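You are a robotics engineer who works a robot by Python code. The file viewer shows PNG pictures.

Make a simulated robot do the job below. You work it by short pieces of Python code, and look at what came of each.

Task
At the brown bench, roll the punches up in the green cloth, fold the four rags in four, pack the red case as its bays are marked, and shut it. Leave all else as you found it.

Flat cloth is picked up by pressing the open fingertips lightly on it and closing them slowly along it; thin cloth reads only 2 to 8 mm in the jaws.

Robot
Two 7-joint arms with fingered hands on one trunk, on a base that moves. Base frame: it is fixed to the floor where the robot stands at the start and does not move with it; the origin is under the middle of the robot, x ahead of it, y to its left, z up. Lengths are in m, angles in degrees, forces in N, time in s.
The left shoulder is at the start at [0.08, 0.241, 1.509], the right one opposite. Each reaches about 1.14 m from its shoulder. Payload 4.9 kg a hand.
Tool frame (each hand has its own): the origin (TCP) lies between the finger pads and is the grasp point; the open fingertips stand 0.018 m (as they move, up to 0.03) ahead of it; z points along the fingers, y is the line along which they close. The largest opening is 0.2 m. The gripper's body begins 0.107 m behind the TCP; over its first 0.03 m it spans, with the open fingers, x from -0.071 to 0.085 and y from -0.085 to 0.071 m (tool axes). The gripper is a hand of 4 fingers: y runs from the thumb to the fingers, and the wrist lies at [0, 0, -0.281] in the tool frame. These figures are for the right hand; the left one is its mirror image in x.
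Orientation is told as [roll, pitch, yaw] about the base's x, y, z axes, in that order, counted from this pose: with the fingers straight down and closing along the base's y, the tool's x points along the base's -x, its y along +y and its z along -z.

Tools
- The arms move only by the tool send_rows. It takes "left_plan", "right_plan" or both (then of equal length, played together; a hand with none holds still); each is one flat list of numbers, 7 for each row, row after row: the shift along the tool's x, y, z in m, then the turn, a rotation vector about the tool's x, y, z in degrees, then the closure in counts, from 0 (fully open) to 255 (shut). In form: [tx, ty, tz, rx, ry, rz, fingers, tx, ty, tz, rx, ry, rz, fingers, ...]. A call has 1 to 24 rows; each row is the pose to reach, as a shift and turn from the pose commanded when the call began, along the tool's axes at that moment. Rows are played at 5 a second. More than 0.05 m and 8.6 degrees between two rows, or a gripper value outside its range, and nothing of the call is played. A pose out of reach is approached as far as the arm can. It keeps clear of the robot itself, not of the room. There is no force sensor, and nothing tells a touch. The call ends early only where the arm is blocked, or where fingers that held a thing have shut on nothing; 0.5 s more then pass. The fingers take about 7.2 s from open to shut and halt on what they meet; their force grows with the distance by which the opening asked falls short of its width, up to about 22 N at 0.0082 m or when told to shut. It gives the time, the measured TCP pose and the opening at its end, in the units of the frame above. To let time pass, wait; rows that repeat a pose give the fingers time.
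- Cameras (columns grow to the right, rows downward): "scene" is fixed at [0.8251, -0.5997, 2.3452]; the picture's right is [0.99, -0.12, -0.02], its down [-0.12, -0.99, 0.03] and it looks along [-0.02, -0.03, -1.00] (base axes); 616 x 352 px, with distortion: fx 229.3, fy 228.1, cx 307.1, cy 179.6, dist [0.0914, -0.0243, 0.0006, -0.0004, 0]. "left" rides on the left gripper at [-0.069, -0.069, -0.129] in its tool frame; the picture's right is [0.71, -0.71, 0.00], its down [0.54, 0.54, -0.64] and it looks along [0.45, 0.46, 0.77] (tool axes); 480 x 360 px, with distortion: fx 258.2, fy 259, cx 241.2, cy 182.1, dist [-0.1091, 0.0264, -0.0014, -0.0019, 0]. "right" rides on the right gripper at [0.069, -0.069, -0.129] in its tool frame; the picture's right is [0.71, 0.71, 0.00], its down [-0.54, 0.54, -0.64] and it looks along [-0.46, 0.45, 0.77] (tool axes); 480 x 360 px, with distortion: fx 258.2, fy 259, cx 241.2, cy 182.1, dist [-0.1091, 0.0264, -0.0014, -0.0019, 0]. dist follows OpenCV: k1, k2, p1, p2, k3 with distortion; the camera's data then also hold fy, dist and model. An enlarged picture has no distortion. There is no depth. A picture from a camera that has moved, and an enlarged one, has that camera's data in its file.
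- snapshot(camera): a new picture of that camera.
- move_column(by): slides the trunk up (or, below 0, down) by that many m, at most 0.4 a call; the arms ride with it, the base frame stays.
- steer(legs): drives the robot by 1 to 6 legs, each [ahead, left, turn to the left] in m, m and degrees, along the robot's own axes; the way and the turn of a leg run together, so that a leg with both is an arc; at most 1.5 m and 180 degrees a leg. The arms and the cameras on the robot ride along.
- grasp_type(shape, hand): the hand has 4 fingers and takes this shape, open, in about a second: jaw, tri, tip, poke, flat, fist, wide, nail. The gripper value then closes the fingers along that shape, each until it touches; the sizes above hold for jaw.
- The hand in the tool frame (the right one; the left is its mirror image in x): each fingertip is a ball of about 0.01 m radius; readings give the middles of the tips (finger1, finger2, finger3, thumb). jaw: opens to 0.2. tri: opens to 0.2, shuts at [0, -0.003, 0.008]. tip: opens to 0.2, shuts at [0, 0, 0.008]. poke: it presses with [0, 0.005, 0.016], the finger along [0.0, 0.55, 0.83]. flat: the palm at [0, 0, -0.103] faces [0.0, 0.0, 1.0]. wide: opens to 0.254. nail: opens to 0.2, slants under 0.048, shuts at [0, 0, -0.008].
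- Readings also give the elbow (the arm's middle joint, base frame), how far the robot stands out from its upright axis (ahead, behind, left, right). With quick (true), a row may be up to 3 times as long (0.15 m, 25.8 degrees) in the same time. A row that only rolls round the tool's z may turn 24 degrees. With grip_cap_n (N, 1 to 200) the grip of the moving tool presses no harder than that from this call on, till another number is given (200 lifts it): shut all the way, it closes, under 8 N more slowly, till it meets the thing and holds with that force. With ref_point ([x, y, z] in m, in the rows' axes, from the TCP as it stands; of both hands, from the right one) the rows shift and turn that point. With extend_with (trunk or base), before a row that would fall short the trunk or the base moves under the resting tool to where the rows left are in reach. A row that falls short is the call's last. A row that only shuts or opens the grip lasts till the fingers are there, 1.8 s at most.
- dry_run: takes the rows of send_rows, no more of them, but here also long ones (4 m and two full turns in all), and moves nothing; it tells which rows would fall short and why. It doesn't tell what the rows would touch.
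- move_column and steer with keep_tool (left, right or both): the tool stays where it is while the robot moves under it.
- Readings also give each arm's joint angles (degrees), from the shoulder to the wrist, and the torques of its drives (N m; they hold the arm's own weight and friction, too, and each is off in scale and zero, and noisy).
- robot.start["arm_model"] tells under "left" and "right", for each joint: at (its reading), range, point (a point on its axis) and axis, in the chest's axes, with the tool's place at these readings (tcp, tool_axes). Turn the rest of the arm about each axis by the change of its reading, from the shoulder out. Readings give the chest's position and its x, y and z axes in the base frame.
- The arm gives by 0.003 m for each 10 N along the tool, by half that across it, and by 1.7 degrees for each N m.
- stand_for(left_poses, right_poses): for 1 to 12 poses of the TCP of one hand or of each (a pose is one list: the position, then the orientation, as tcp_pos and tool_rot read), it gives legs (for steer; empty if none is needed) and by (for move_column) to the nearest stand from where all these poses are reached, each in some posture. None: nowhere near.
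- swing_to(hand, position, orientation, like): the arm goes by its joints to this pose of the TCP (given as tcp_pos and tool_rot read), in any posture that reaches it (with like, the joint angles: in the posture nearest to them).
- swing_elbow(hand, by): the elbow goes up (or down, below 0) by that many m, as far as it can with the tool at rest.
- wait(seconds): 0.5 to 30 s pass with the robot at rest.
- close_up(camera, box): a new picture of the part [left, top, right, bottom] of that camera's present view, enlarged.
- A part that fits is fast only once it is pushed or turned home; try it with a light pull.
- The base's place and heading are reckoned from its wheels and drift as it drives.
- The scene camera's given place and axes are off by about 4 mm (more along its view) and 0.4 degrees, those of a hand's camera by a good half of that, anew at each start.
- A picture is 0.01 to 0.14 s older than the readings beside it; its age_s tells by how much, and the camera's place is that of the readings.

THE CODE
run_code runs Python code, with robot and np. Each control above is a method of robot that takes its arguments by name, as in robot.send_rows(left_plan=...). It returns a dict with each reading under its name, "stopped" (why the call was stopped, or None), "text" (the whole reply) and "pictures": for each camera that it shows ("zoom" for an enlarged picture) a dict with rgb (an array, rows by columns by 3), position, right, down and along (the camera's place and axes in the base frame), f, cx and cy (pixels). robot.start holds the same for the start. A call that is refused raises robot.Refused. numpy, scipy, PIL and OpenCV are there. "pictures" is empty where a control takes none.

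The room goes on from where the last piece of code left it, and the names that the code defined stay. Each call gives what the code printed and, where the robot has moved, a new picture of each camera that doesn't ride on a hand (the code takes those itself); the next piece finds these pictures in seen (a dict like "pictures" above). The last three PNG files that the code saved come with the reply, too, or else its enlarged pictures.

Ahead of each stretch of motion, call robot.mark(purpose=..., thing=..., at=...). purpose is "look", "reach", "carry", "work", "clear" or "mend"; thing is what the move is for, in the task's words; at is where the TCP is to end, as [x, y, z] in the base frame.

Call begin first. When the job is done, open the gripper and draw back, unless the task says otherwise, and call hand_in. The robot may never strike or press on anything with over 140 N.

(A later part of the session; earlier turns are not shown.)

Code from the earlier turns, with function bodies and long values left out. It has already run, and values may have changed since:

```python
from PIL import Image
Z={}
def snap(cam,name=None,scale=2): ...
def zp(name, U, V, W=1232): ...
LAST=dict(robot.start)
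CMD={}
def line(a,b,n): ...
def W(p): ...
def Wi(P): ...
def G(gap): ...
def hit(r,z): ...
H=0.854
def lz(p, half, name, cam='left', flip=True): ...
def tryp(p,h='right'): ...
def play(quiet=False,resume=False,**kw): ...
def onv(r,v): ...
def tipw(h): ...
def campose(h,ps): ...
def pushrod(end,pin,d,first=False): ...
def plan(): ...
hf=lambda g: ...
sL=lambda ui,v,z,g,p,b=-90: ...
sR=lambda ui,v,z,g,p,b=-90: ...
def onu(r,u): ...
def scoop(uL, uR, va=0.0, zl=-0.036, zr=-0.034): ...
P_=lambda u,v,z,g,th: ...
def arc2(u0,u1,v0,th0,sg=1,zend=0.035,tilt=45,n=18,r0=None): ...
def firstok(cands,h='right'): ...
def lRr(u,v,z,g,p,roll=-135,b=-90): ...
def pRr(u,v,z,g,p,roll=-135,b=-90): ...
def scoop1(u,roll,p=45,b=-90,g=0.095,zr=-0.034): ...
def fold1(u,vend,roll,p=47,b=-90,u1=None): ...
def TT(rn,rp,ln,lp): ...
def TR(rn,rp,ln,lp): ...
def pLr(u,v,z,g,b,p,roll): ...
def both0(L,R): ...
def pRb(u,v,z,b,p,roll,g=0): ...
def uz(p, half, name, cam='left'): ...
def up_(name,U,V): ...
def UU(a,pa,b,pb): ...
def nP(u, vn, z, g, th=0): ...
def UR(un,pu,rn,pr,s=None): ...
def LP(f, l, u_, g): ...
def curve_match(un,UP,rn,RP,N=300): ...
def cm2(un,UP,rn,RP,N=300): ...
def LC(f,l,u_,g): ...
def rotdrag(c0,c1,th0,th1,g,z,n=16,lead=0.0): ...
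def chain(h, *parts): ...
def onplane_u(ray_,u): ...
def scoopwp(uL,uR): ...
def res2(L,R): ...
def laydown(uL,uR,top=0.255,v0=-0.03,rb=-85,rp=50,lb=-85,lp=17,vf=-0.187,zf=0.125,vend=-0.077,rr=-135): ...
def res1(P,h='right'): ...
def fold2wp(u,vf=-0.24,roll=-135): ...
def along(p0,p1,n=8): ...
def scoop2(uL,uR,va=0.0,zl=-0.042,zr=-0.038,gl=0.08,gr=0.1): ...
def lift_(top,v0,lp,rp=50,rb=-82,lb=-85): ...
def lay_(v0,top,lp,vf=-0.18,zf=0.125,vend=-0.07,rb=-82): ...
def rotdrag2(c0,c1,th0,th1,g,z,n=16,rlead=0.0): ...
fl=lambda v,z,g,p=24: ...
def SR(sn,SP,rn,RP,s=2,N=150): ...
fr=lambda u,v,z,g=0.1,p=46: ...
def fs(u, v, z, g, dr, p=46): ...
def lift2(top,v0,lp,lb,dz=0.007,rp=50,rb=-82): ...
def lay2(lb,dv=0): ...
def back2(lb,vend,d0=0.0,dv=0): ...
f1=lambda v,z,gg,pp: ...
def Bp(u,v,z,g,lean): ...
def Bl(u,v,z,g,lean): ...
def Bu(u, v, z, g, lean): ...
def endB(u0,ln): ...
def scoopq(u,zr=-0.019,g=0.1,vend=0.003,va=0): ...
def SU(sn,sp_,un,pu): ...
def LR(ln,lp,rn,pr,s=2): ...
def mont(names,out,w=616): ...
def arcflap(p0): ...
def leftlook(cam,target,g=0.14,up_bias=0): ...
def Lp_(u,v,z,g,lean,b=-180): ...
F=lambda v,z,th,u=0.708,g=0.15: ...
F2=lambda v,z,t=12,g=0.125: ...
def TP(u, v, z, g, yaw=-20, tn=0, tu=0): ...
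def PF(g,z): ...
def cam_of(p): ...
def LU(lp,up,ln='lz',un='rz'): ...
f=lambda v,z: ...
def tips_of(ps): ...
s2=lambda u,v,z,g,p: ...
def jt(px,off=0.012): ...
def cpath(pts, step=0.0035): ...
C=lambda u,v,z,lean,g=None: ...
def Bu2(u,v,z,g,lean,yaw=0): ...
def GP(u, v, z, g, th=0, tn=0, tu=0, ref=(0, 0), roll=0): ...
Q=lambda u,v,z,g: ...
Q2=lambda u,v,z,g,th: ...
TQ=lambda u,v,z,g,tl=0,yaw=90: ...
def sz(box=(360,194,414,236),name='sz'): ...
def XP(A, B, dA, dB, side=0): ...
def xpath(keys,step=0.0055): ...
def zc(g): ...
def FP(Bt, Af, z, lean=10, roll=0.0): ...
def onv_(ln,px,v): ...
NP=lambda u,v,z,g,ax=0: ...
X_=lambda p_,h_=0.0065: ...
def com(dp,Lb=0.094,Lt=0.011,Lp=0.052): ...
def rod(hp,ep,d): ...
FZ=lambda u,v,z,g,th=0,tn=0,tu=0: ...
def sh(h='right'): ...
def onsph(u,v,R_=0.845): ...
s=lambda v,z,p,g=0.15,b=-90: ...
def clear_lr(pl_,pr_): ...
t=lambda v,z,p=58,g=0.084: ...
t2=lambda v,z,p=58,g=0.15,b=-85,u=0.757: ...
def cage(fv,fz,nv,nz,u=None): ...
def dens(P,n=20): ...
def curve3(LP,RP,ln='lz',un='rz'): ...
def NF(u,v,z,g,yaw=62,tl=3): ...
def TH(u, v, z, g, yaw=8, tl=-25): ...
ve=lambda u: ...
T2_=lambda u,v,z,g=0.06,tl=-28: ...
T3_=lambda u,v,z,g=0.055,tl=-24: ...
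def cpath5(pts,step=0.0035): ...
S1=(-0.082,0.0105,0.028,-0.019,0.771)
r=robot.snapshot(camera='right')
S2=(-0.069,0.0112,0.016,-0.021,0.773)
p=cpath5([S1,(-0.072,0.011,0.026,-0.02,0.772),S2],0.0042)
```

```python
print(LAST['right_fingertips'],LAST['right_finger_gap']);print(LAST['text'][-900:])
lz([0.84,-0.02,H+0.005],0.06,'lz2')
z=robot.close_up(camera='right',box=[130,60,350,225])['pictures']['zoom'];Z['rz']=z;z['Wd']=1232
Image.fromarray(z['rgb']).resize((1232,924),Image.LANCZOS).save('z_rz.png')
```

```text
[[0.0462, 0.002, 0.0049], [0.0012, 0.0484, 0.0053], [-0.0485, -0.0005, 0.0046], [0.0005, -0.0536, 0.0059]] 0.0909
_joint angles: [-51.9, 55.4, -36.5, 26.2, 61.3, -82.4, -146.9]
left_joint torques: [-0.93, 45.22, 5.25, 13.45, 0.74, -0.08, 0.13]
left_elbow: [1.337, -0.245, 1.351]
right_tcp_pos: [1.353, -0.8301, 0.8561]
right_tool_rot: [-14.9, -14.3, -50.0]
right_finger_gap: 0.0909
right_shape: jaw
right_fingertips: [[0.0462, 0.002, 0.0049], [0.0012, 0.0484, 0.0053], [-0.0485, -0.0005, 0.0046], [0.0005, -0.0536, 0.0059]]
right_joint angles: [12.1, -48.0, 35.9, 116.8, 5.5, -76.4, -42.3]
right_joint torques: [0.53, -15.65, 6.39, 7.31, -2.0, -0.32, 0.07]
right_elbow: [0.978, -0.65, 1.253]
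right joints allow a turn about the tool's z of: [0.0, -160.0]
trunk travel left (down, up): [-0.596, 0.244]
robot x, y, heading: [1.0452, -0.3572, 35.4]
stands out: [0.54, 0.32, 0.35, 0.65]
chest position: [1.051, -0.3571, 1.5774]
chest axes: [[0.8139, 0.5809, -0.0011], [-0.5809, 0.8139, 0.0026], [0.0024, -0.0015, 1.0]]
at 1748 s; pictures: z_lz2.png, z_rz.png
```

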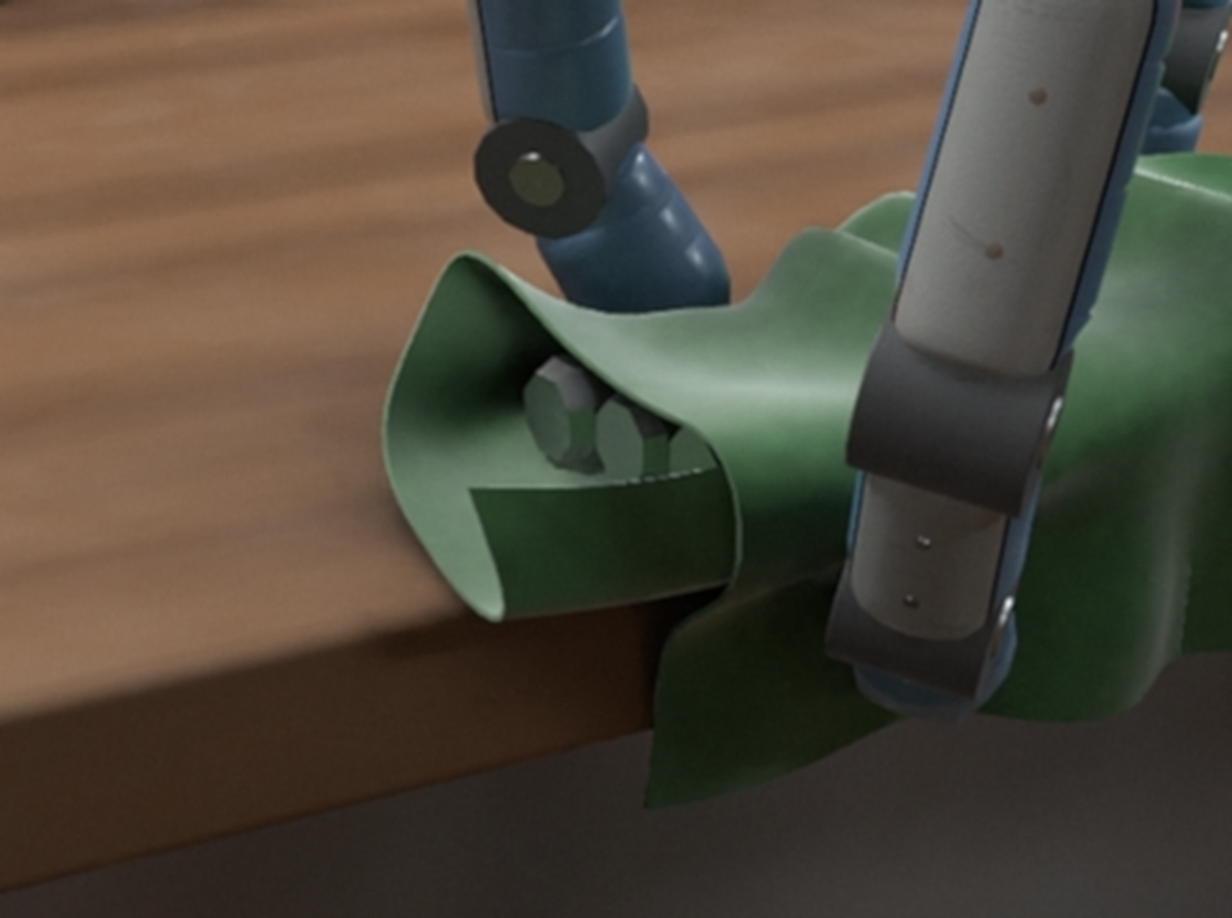

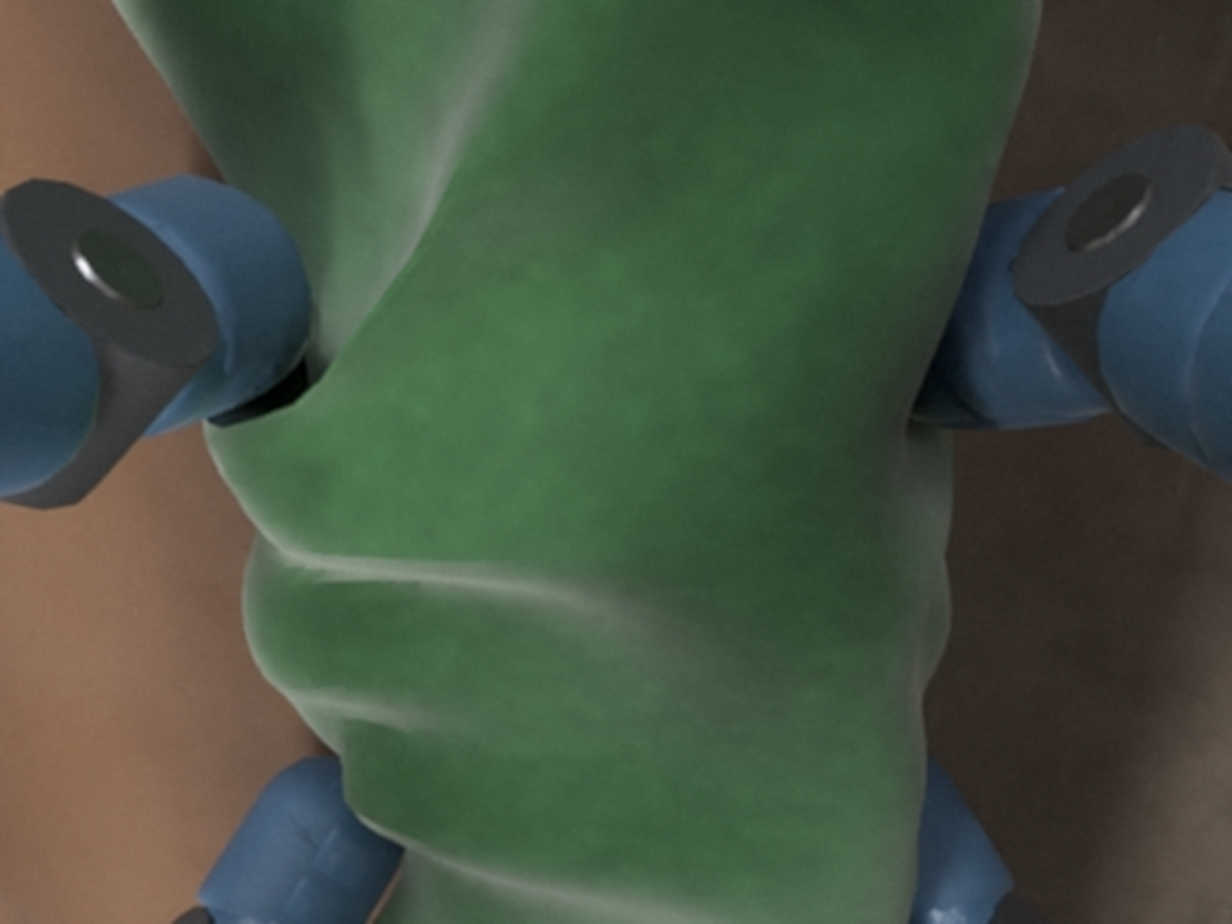

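```python
def cage2(fv,fz,nv,nz,u,g,dz=0.003):
    q=cage(fv,fz,nv,nz,u);return [q[0]+q[1][:,2]*dz,q[1],G(g)]
robot.mark(purpose='carry',thing='punch roll: rake it into the hand',at=list(W([0.776,0.0,H+0.0])))
p=line(CMD['right'],cage2(-0.043,0.0112,0.0105,-0.0175,0.7745,0.097),4)
print(tryp(p))
play(right=p,resume=True);print(tipw('right'),LAST['right_fingertips'])
def look2(c=(0.78,-0.005,0.0),half=0.12):
    lz([c[0],c[1],H+c[2]],half,'lz')
    z=robot.close_up(camera='right',box=[100,20,400,245])['pictures']['zoom'];Z['rz']=z;z['Wd']=1232
    Image.fromarray(z['rgb']).resize((1232,924),Image.LANCZOS).save('z_rz.png')
look2()
```

```text
True
right t 1749.7 tcp [ 0.7746 -0.0143  0.8553] err [ 0.1 -0.4  0. ] gap 0.0981 q [11.5, -47.6, 30.2, 116.9, -6.3, -77.7, -34.7]
[[ 0.7341  0.0178 -0.0248]
 [ 0.8153  0.0175 -0.0248]
 [ 0.8165 -0.0548  0.0136]
 [ 0.7328 -0.0555  0.0134]] [[0.0574, -0.0002, 0.0077], [0.0, 0.0573, 0.0081], [-0.059, 0.0005, 0.0084], [-0.0004, -0.0593, 0.0087]]
at 1750 s; pictures: scene, z_lz.png, z_rz.png
```

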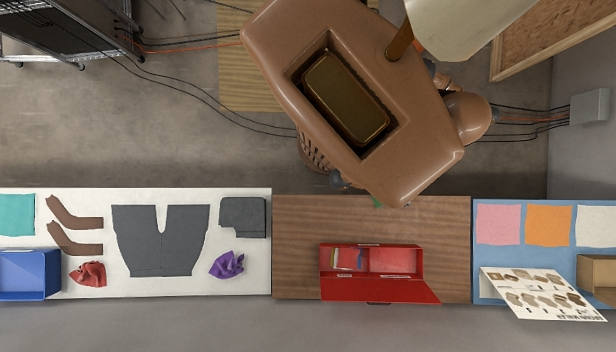

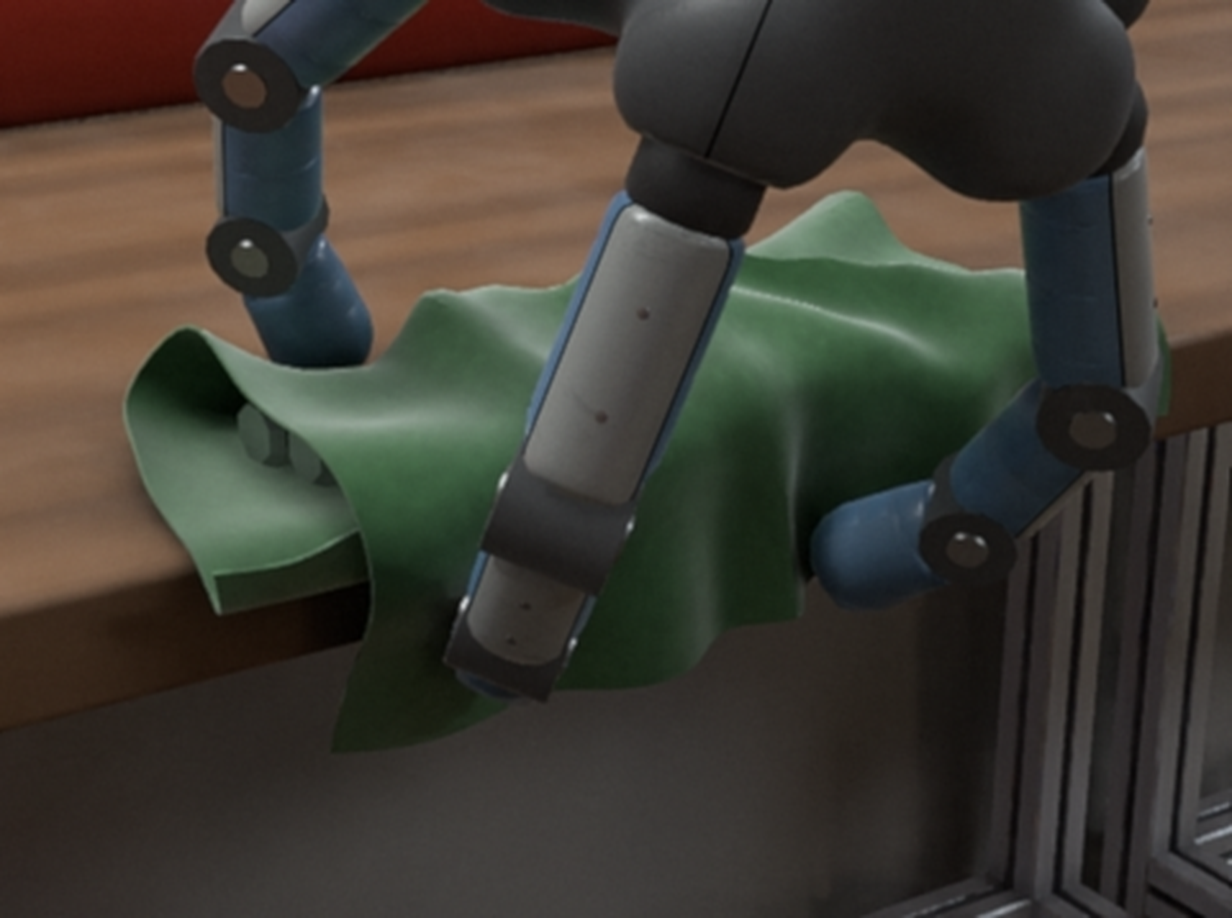

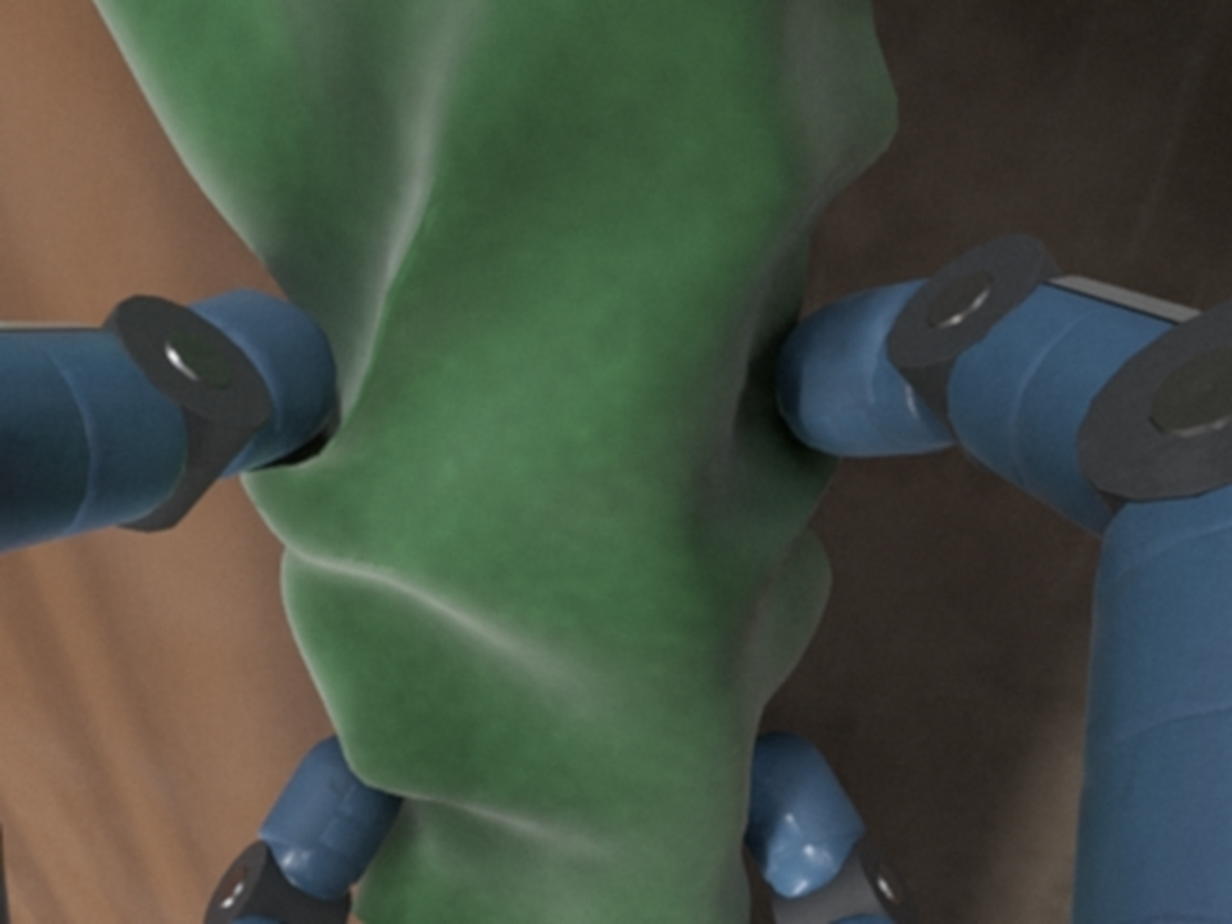

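```python
lz([0.84,-0.015,H+0.0],0.06,'lz2')
snap('right','r')
snap('left','l')
```

```text
at 1750 s; pictures: z_lz2.png, s_r.png, s_l.png
```

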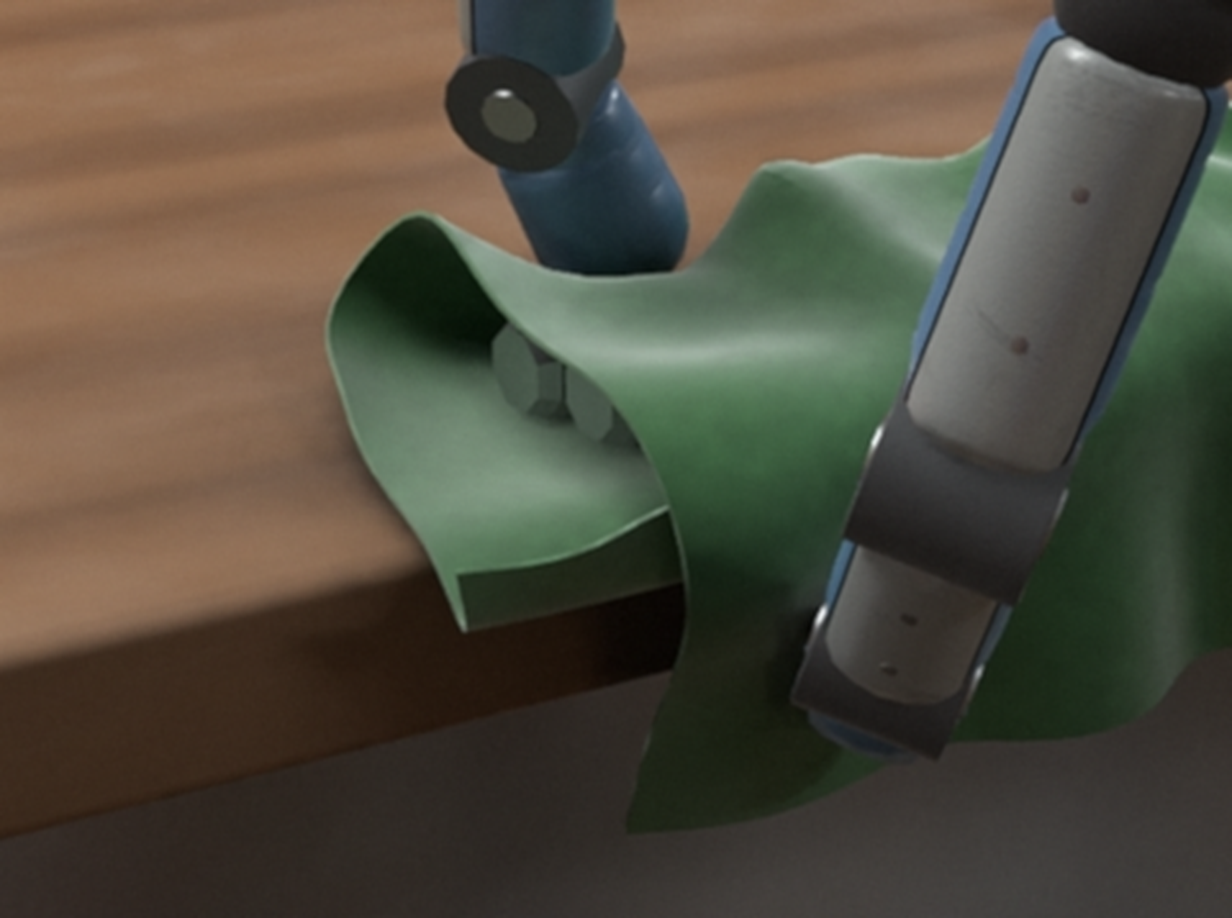

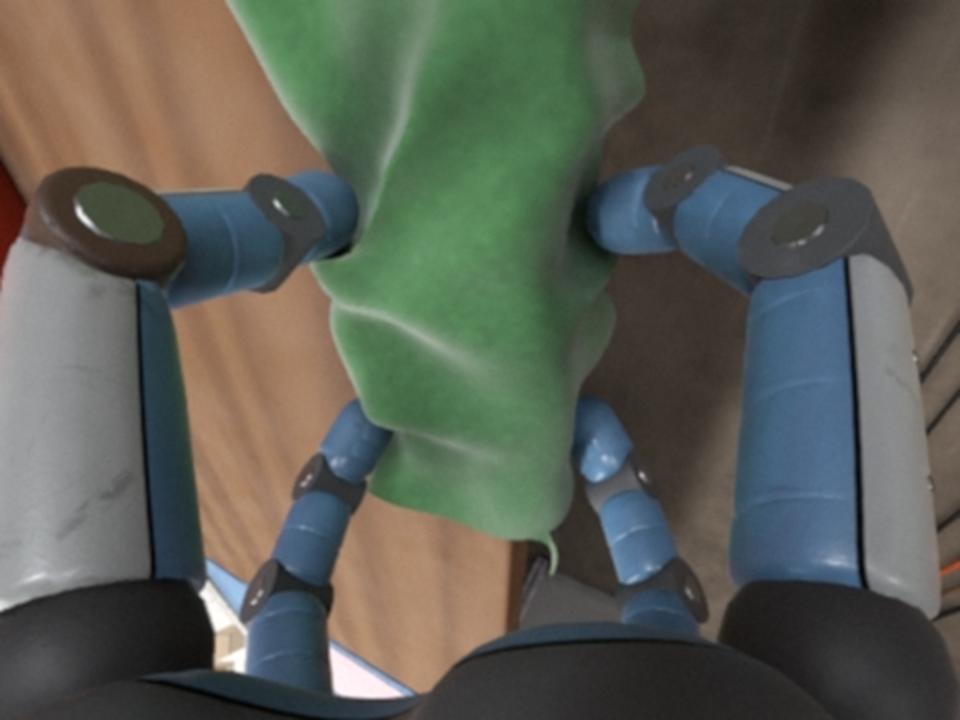

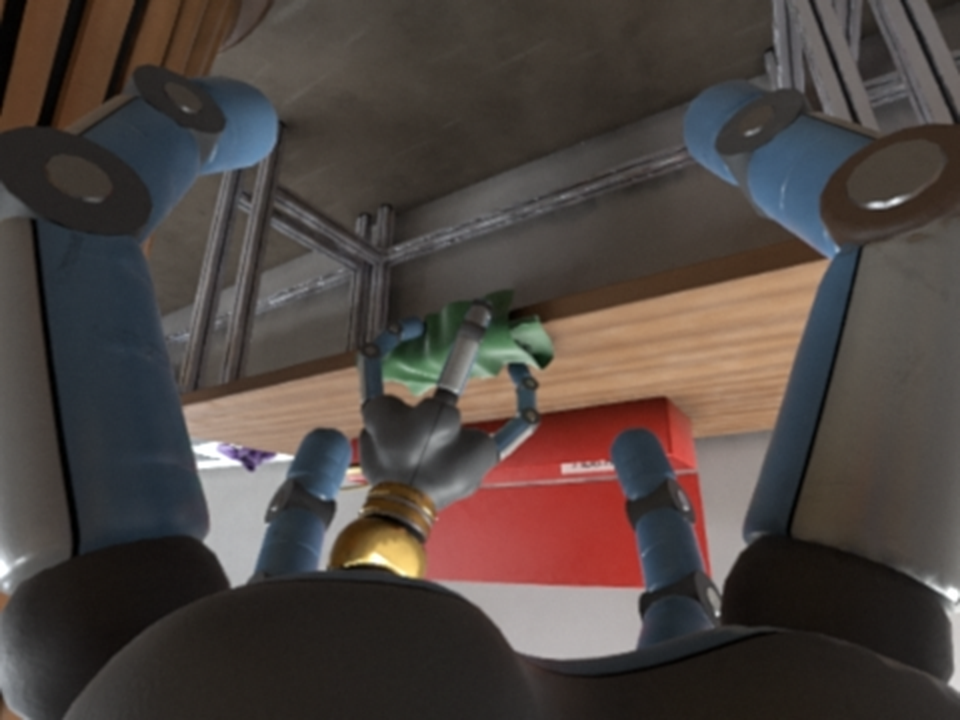

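```python
for px in [(515,365),(588,402)]:print(Wi(hit(zp('lz2',*px),H+0.005)).round(4))
S3=(-0.048,0.0118,0.0115,-0.018,0.775)
p=line(CMD['right'],cage(*S3),5)
print(tryp(p))
play(right=p,resume=True,grip_cap_n=8);print(tipw('right'),LAST['right_fingertips'],0.2*(1-CMD['right'][2]/255))
look2()
```

```text
[ 0.8409 -0.0384  0.859 ]
[ 0.8389 -0.021   0.859 ]
True
right t 1751.2 tcp [ 0.7748 -0.0146  0.858 ] err [-0.1  0.1 -0.1] gap 0.0768 q [11.2, -47.8, 31.4, 117.3, -4.0, -78.1, -36.0]
[[ 0.744   0.0094 -0.0163]
 [ 0.8056  0.0108 -0.0167]
 [ 0.805  -0.0467  0.0125]
 [ 0.7406 -0.0479  0.0132]] [[0.0434, -0.0002, 0.0074], [0.0009, 0.0444, 0.007], [-0.0443, -0.0016, 0.0068], [0.0002, -0.0481, 0.0069]] 0.07510940441847454
at 1752 s; pictures: scene, z_lz.png, z_rz.png
```

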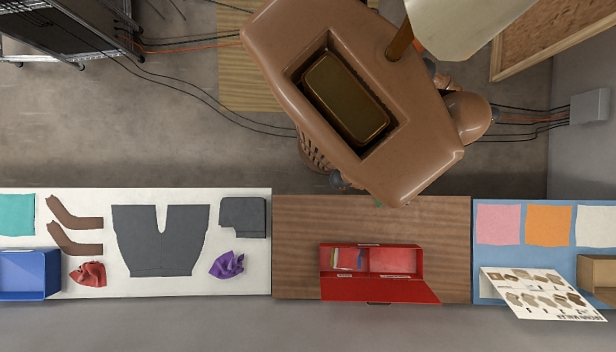

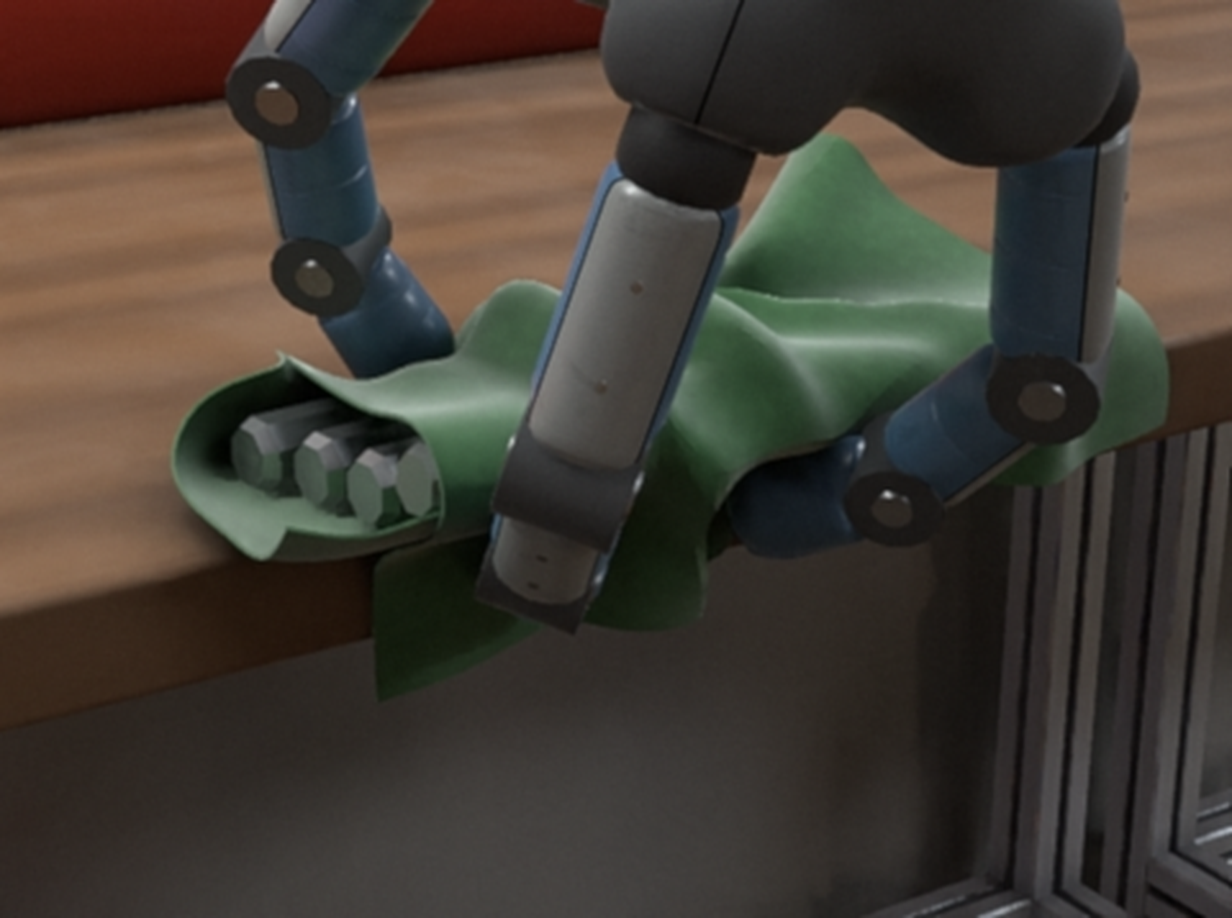

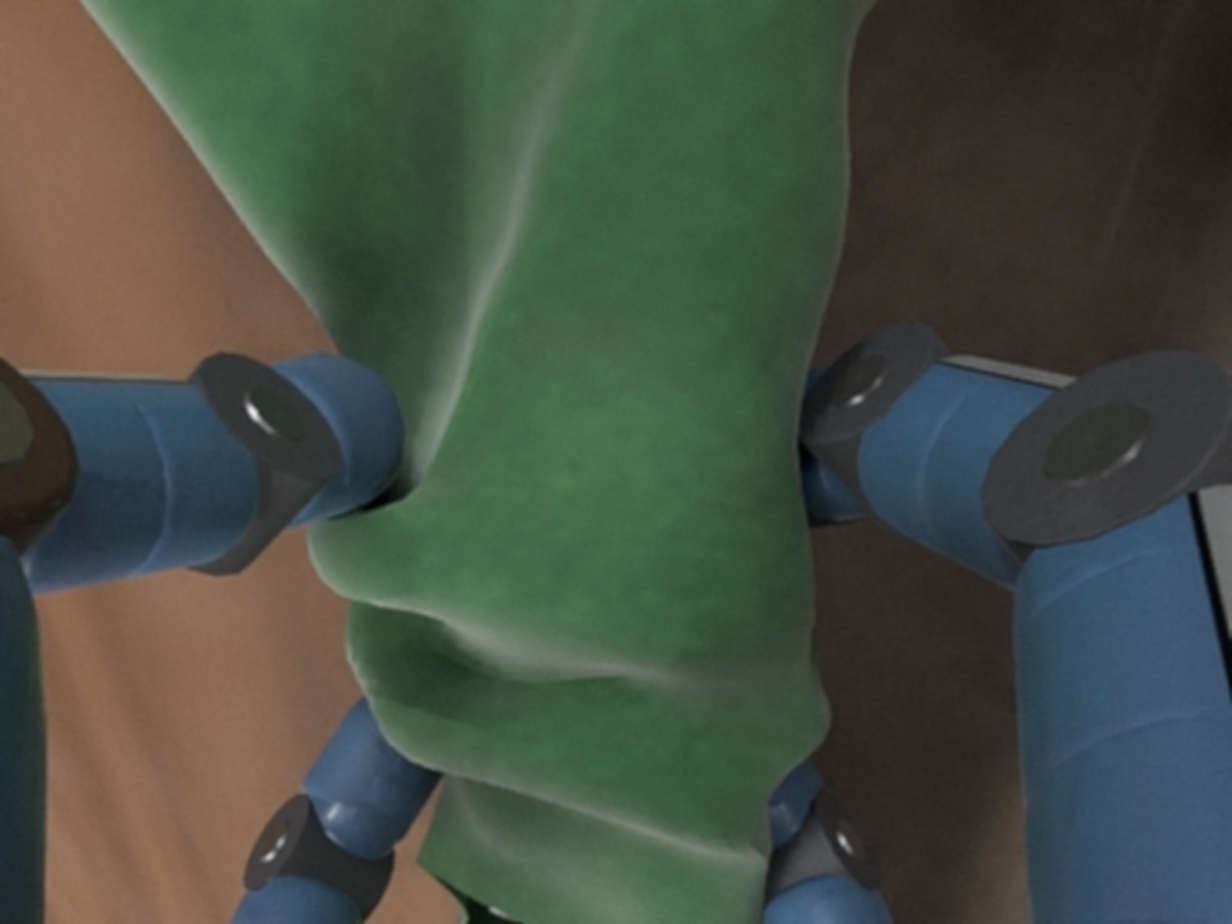

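```python
for px in [(252,455),(318,468),(368,488),(420,478)]:print(Wi(hit(zp('lz',*px),H+0.005)).round(4))
S4=(-0.034,0.0115,0.0112,-0.019,0.779)
p=line(CMD['right'],cage(*S4),5)
print(tryp(p))
play(right=p,resume=True);print(tipw('right'),LAST['right_fingertips'],0.2*(1-CMD['right'][2]/255))
look2()
```

```text
[ 0.8468 -0.0266  0.859 ]
[ 0.8393 -0.014   0.859 ]
[ 0.8362 -0.0001  0.859 ]
[0.8254 0.0005 0.859 ]
True
right t 1753.6 tcp [ 0.7789 -0.0073  0.8576] err [-0.1 -0.3  0.7] gap 0.0645 q [9.4, -46.6, 26.6, 116.2, -14.6, -81.0, -29.0]
[[ 0.7538  0.0103 -0.0172]
 [ 0.8036  0.0115 -0.0157]
 [ 0.8052 -0.0344  0.0149]
 [ 0.7488 -0.0362  0.0144]] [[0.0363, 0.0007, 0.0073], [0.0013, 0.0361, 0.0054], [-0.0389, -0.0016, 0.0059], [-0.0001, -0.0425, 0.0074]] 0.058114071348878985
at 1754 s; pictures: scene, z_lz.png, z_rz.png
```

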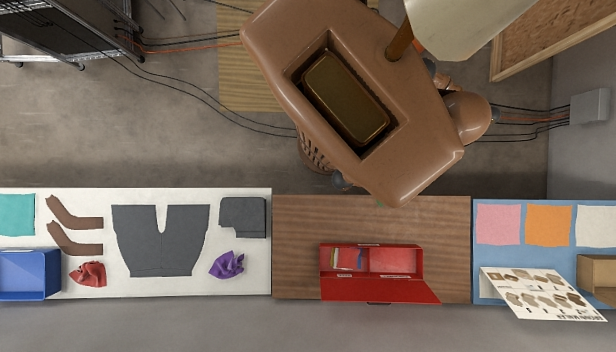

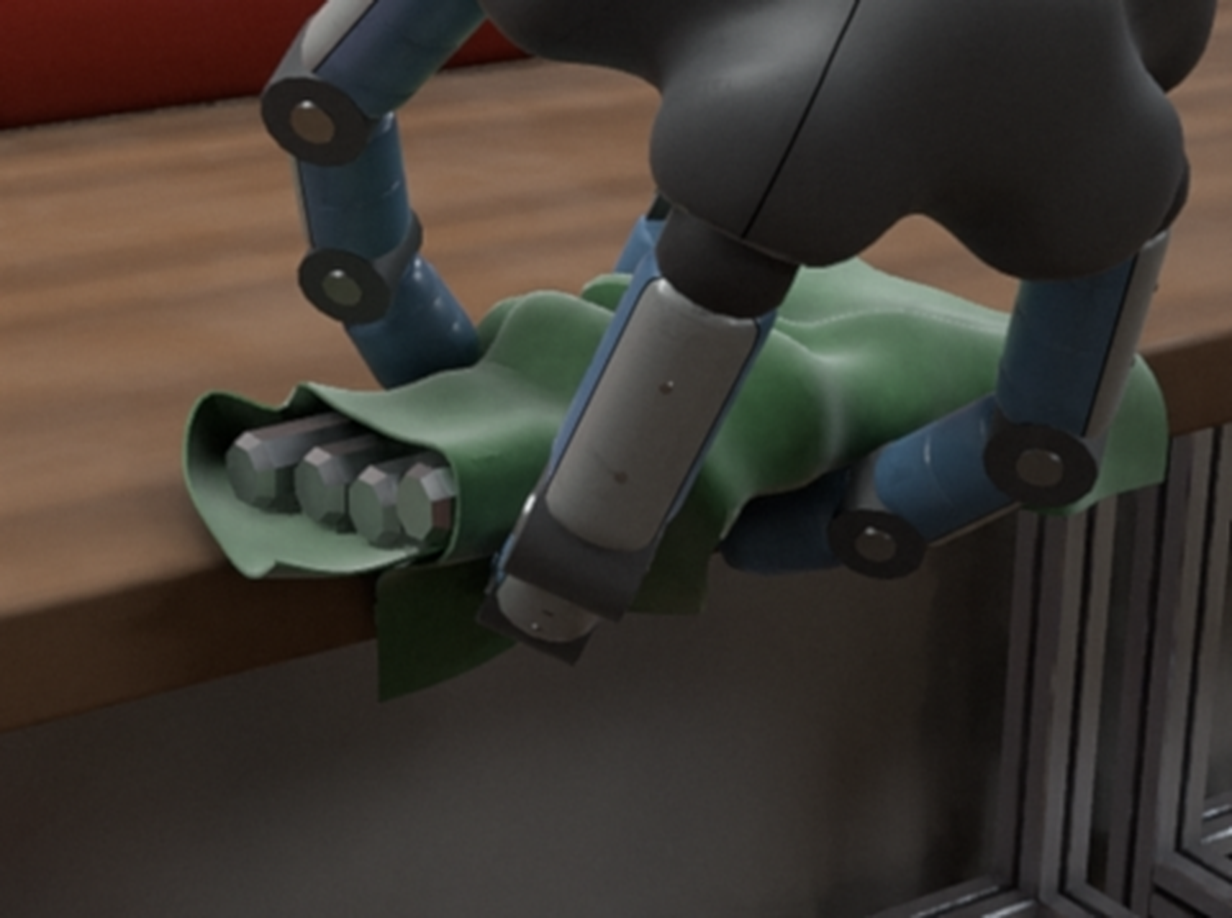

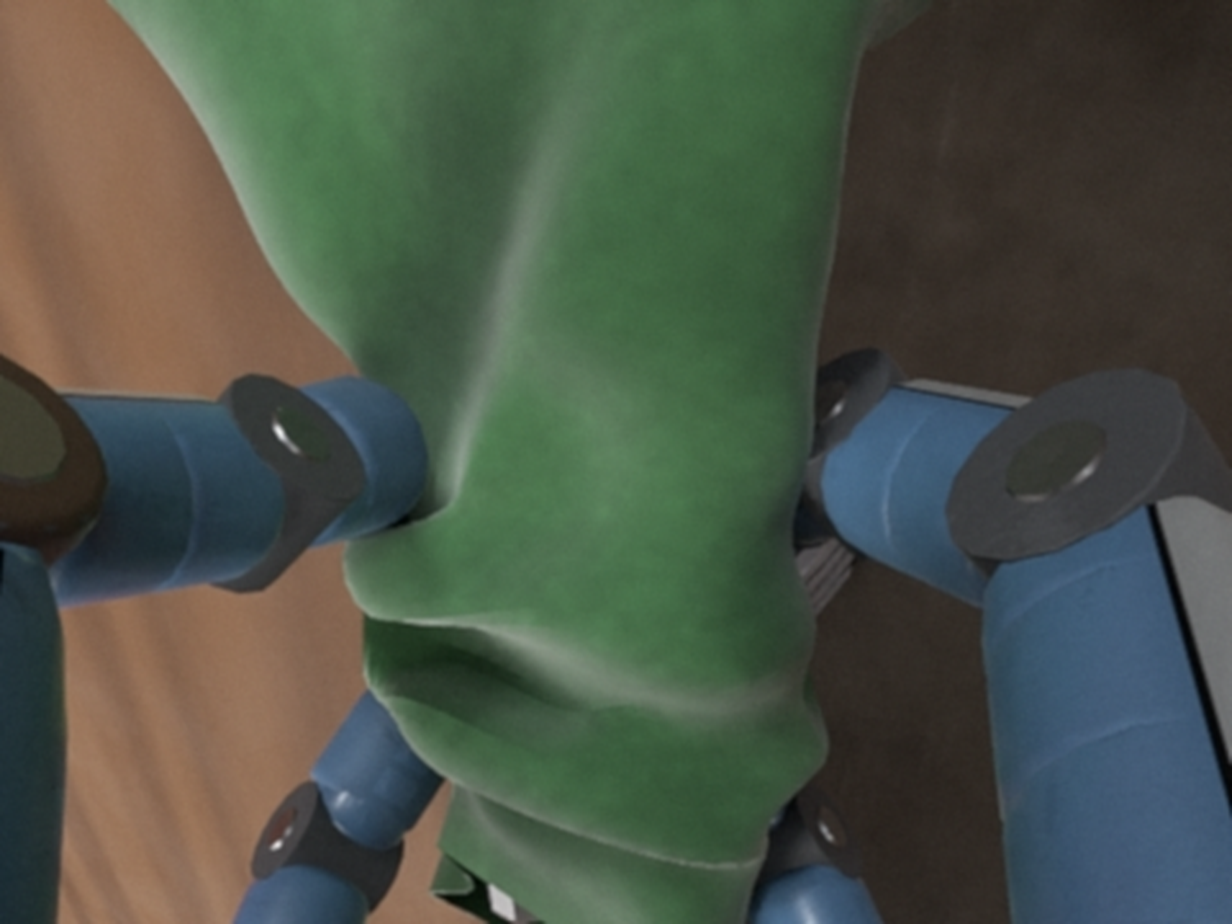

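```python
S5=(-0.044,0.0095,0.0105,-0.0165,0.776);S6=(-0.033,0.009,0.0108,-0.0175,0.779)
p=line(CMD['right'],cage(*S5),2)+[cage(*S5)]+line(cage(*S5),cage(*S6),4)
print(tryp(p))
play(right=p,resume=True,grip_cap_n=14);print(tipw('right'),LAST['right_fingertips'],0.2*(1-CMD['right'][2]/255))
look2()
```

```text
True
right t 1755.8 tcp [ 0.7786 -0.0073  0.8571] err [-0.4 -0.3  0.5] gap 0.0573 q [9.5, -47.2, 28.2, 116.8, -10.6, -79.9, -30.8]
[[ 0.7564  0.0099 -0.014 ]
 [ 0.8003  0.0105 -0.0145]
 [ 0.8005 -0.0324  0.0112]
 [ 0.7539 -0.0323  0.0105]] [[0.0324, 0.0009, 0.0056], [0.002, 0.0326, 0.0058], [-0.0336, -0.0026, 0.0062], [-0.0005, -0.0353, 0.0067]] 0.05339737564304388
at 1756 s; pictures: scene, z_lz.png, z_rz.png
```

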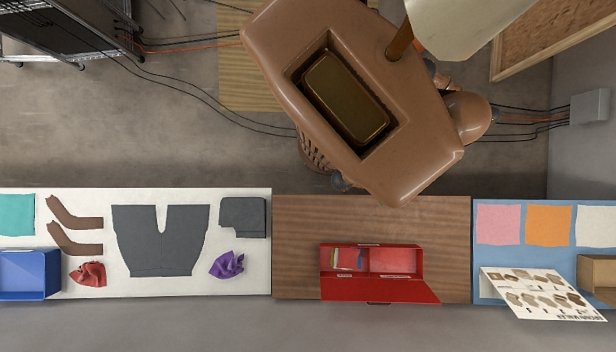

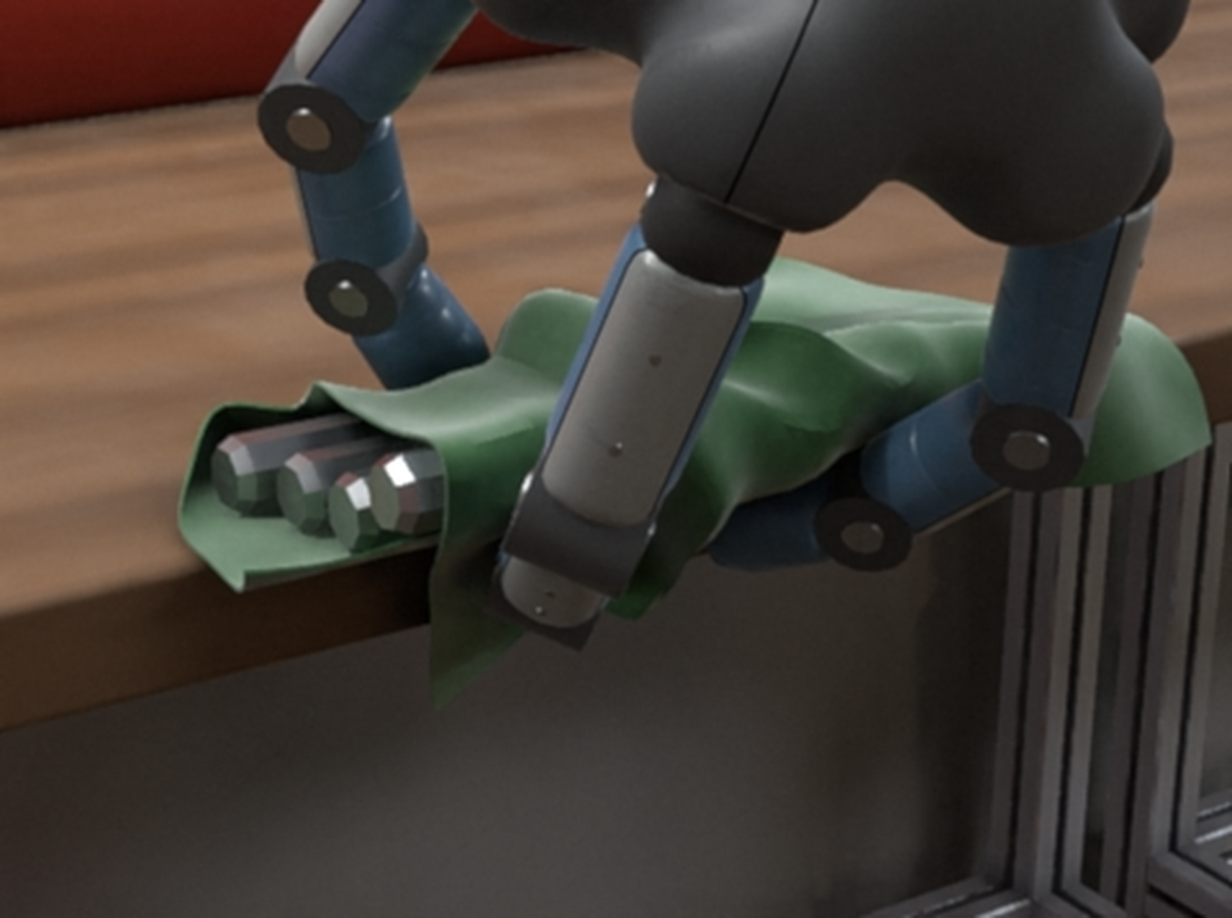

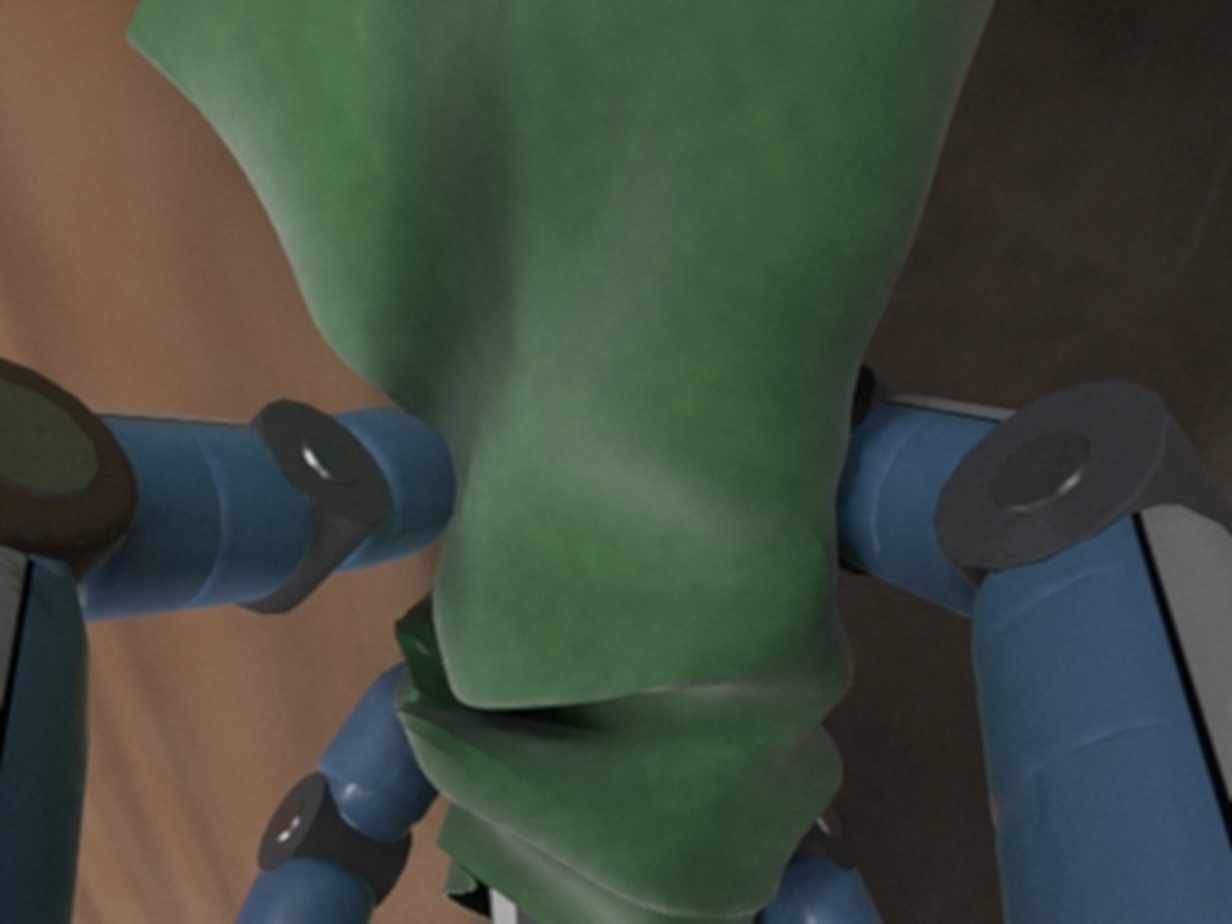

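```python
for px,h in [((232,475),0.005),((297,495),0.005),((350,512),0.005),((392,492),0.012)]:print(Wi(hit(zp('lz',*px),H+h)).round(4),Wi(hit(zp('lz',*px),H+h+0.003)).round(4))
for t in tipw('right'):
    q=W(t+[0,0,H]);z=Z['lz'];d=q-z['position'];x=d@z['right']/(d@z['along'])*z['f']+z['cx'];y=d@z['down']/(d@z['along'])*z['f']+z['cy'];s=1232/z['rgb'].shape[1];print(t,round(x*s),round(y*s))
lz([0.82,0.0,H+0.0],0.06,'lz2');snap('right','r')
sz((360,185,420,225))
```

```text
[ 0.8547 -0.0193  0.859 ] [ 0.858  -0.0123  0.862 ]
[ 0.849 -0.004  0.859] [0.8524 0.0027 0.862 ]
[0.8446 0.0083 0.859 ] [0.8481 0.0148 0.862 ]
[0.8419 0.0191 0.866 ] [0.8455 0.0256 0.869 ]
[ 0.7564  0.0099 -0.014 ] 744 515
[ 0.8003  0.0105 -0.0145] 561 564
[ 0.8005 -0.0324  0.0112] 445 373
[ 0.7539 -0.0323  0.0105] 637 338
at 1756 s; pictures: z_lz2.png, s_r.png, z_sz.png
```

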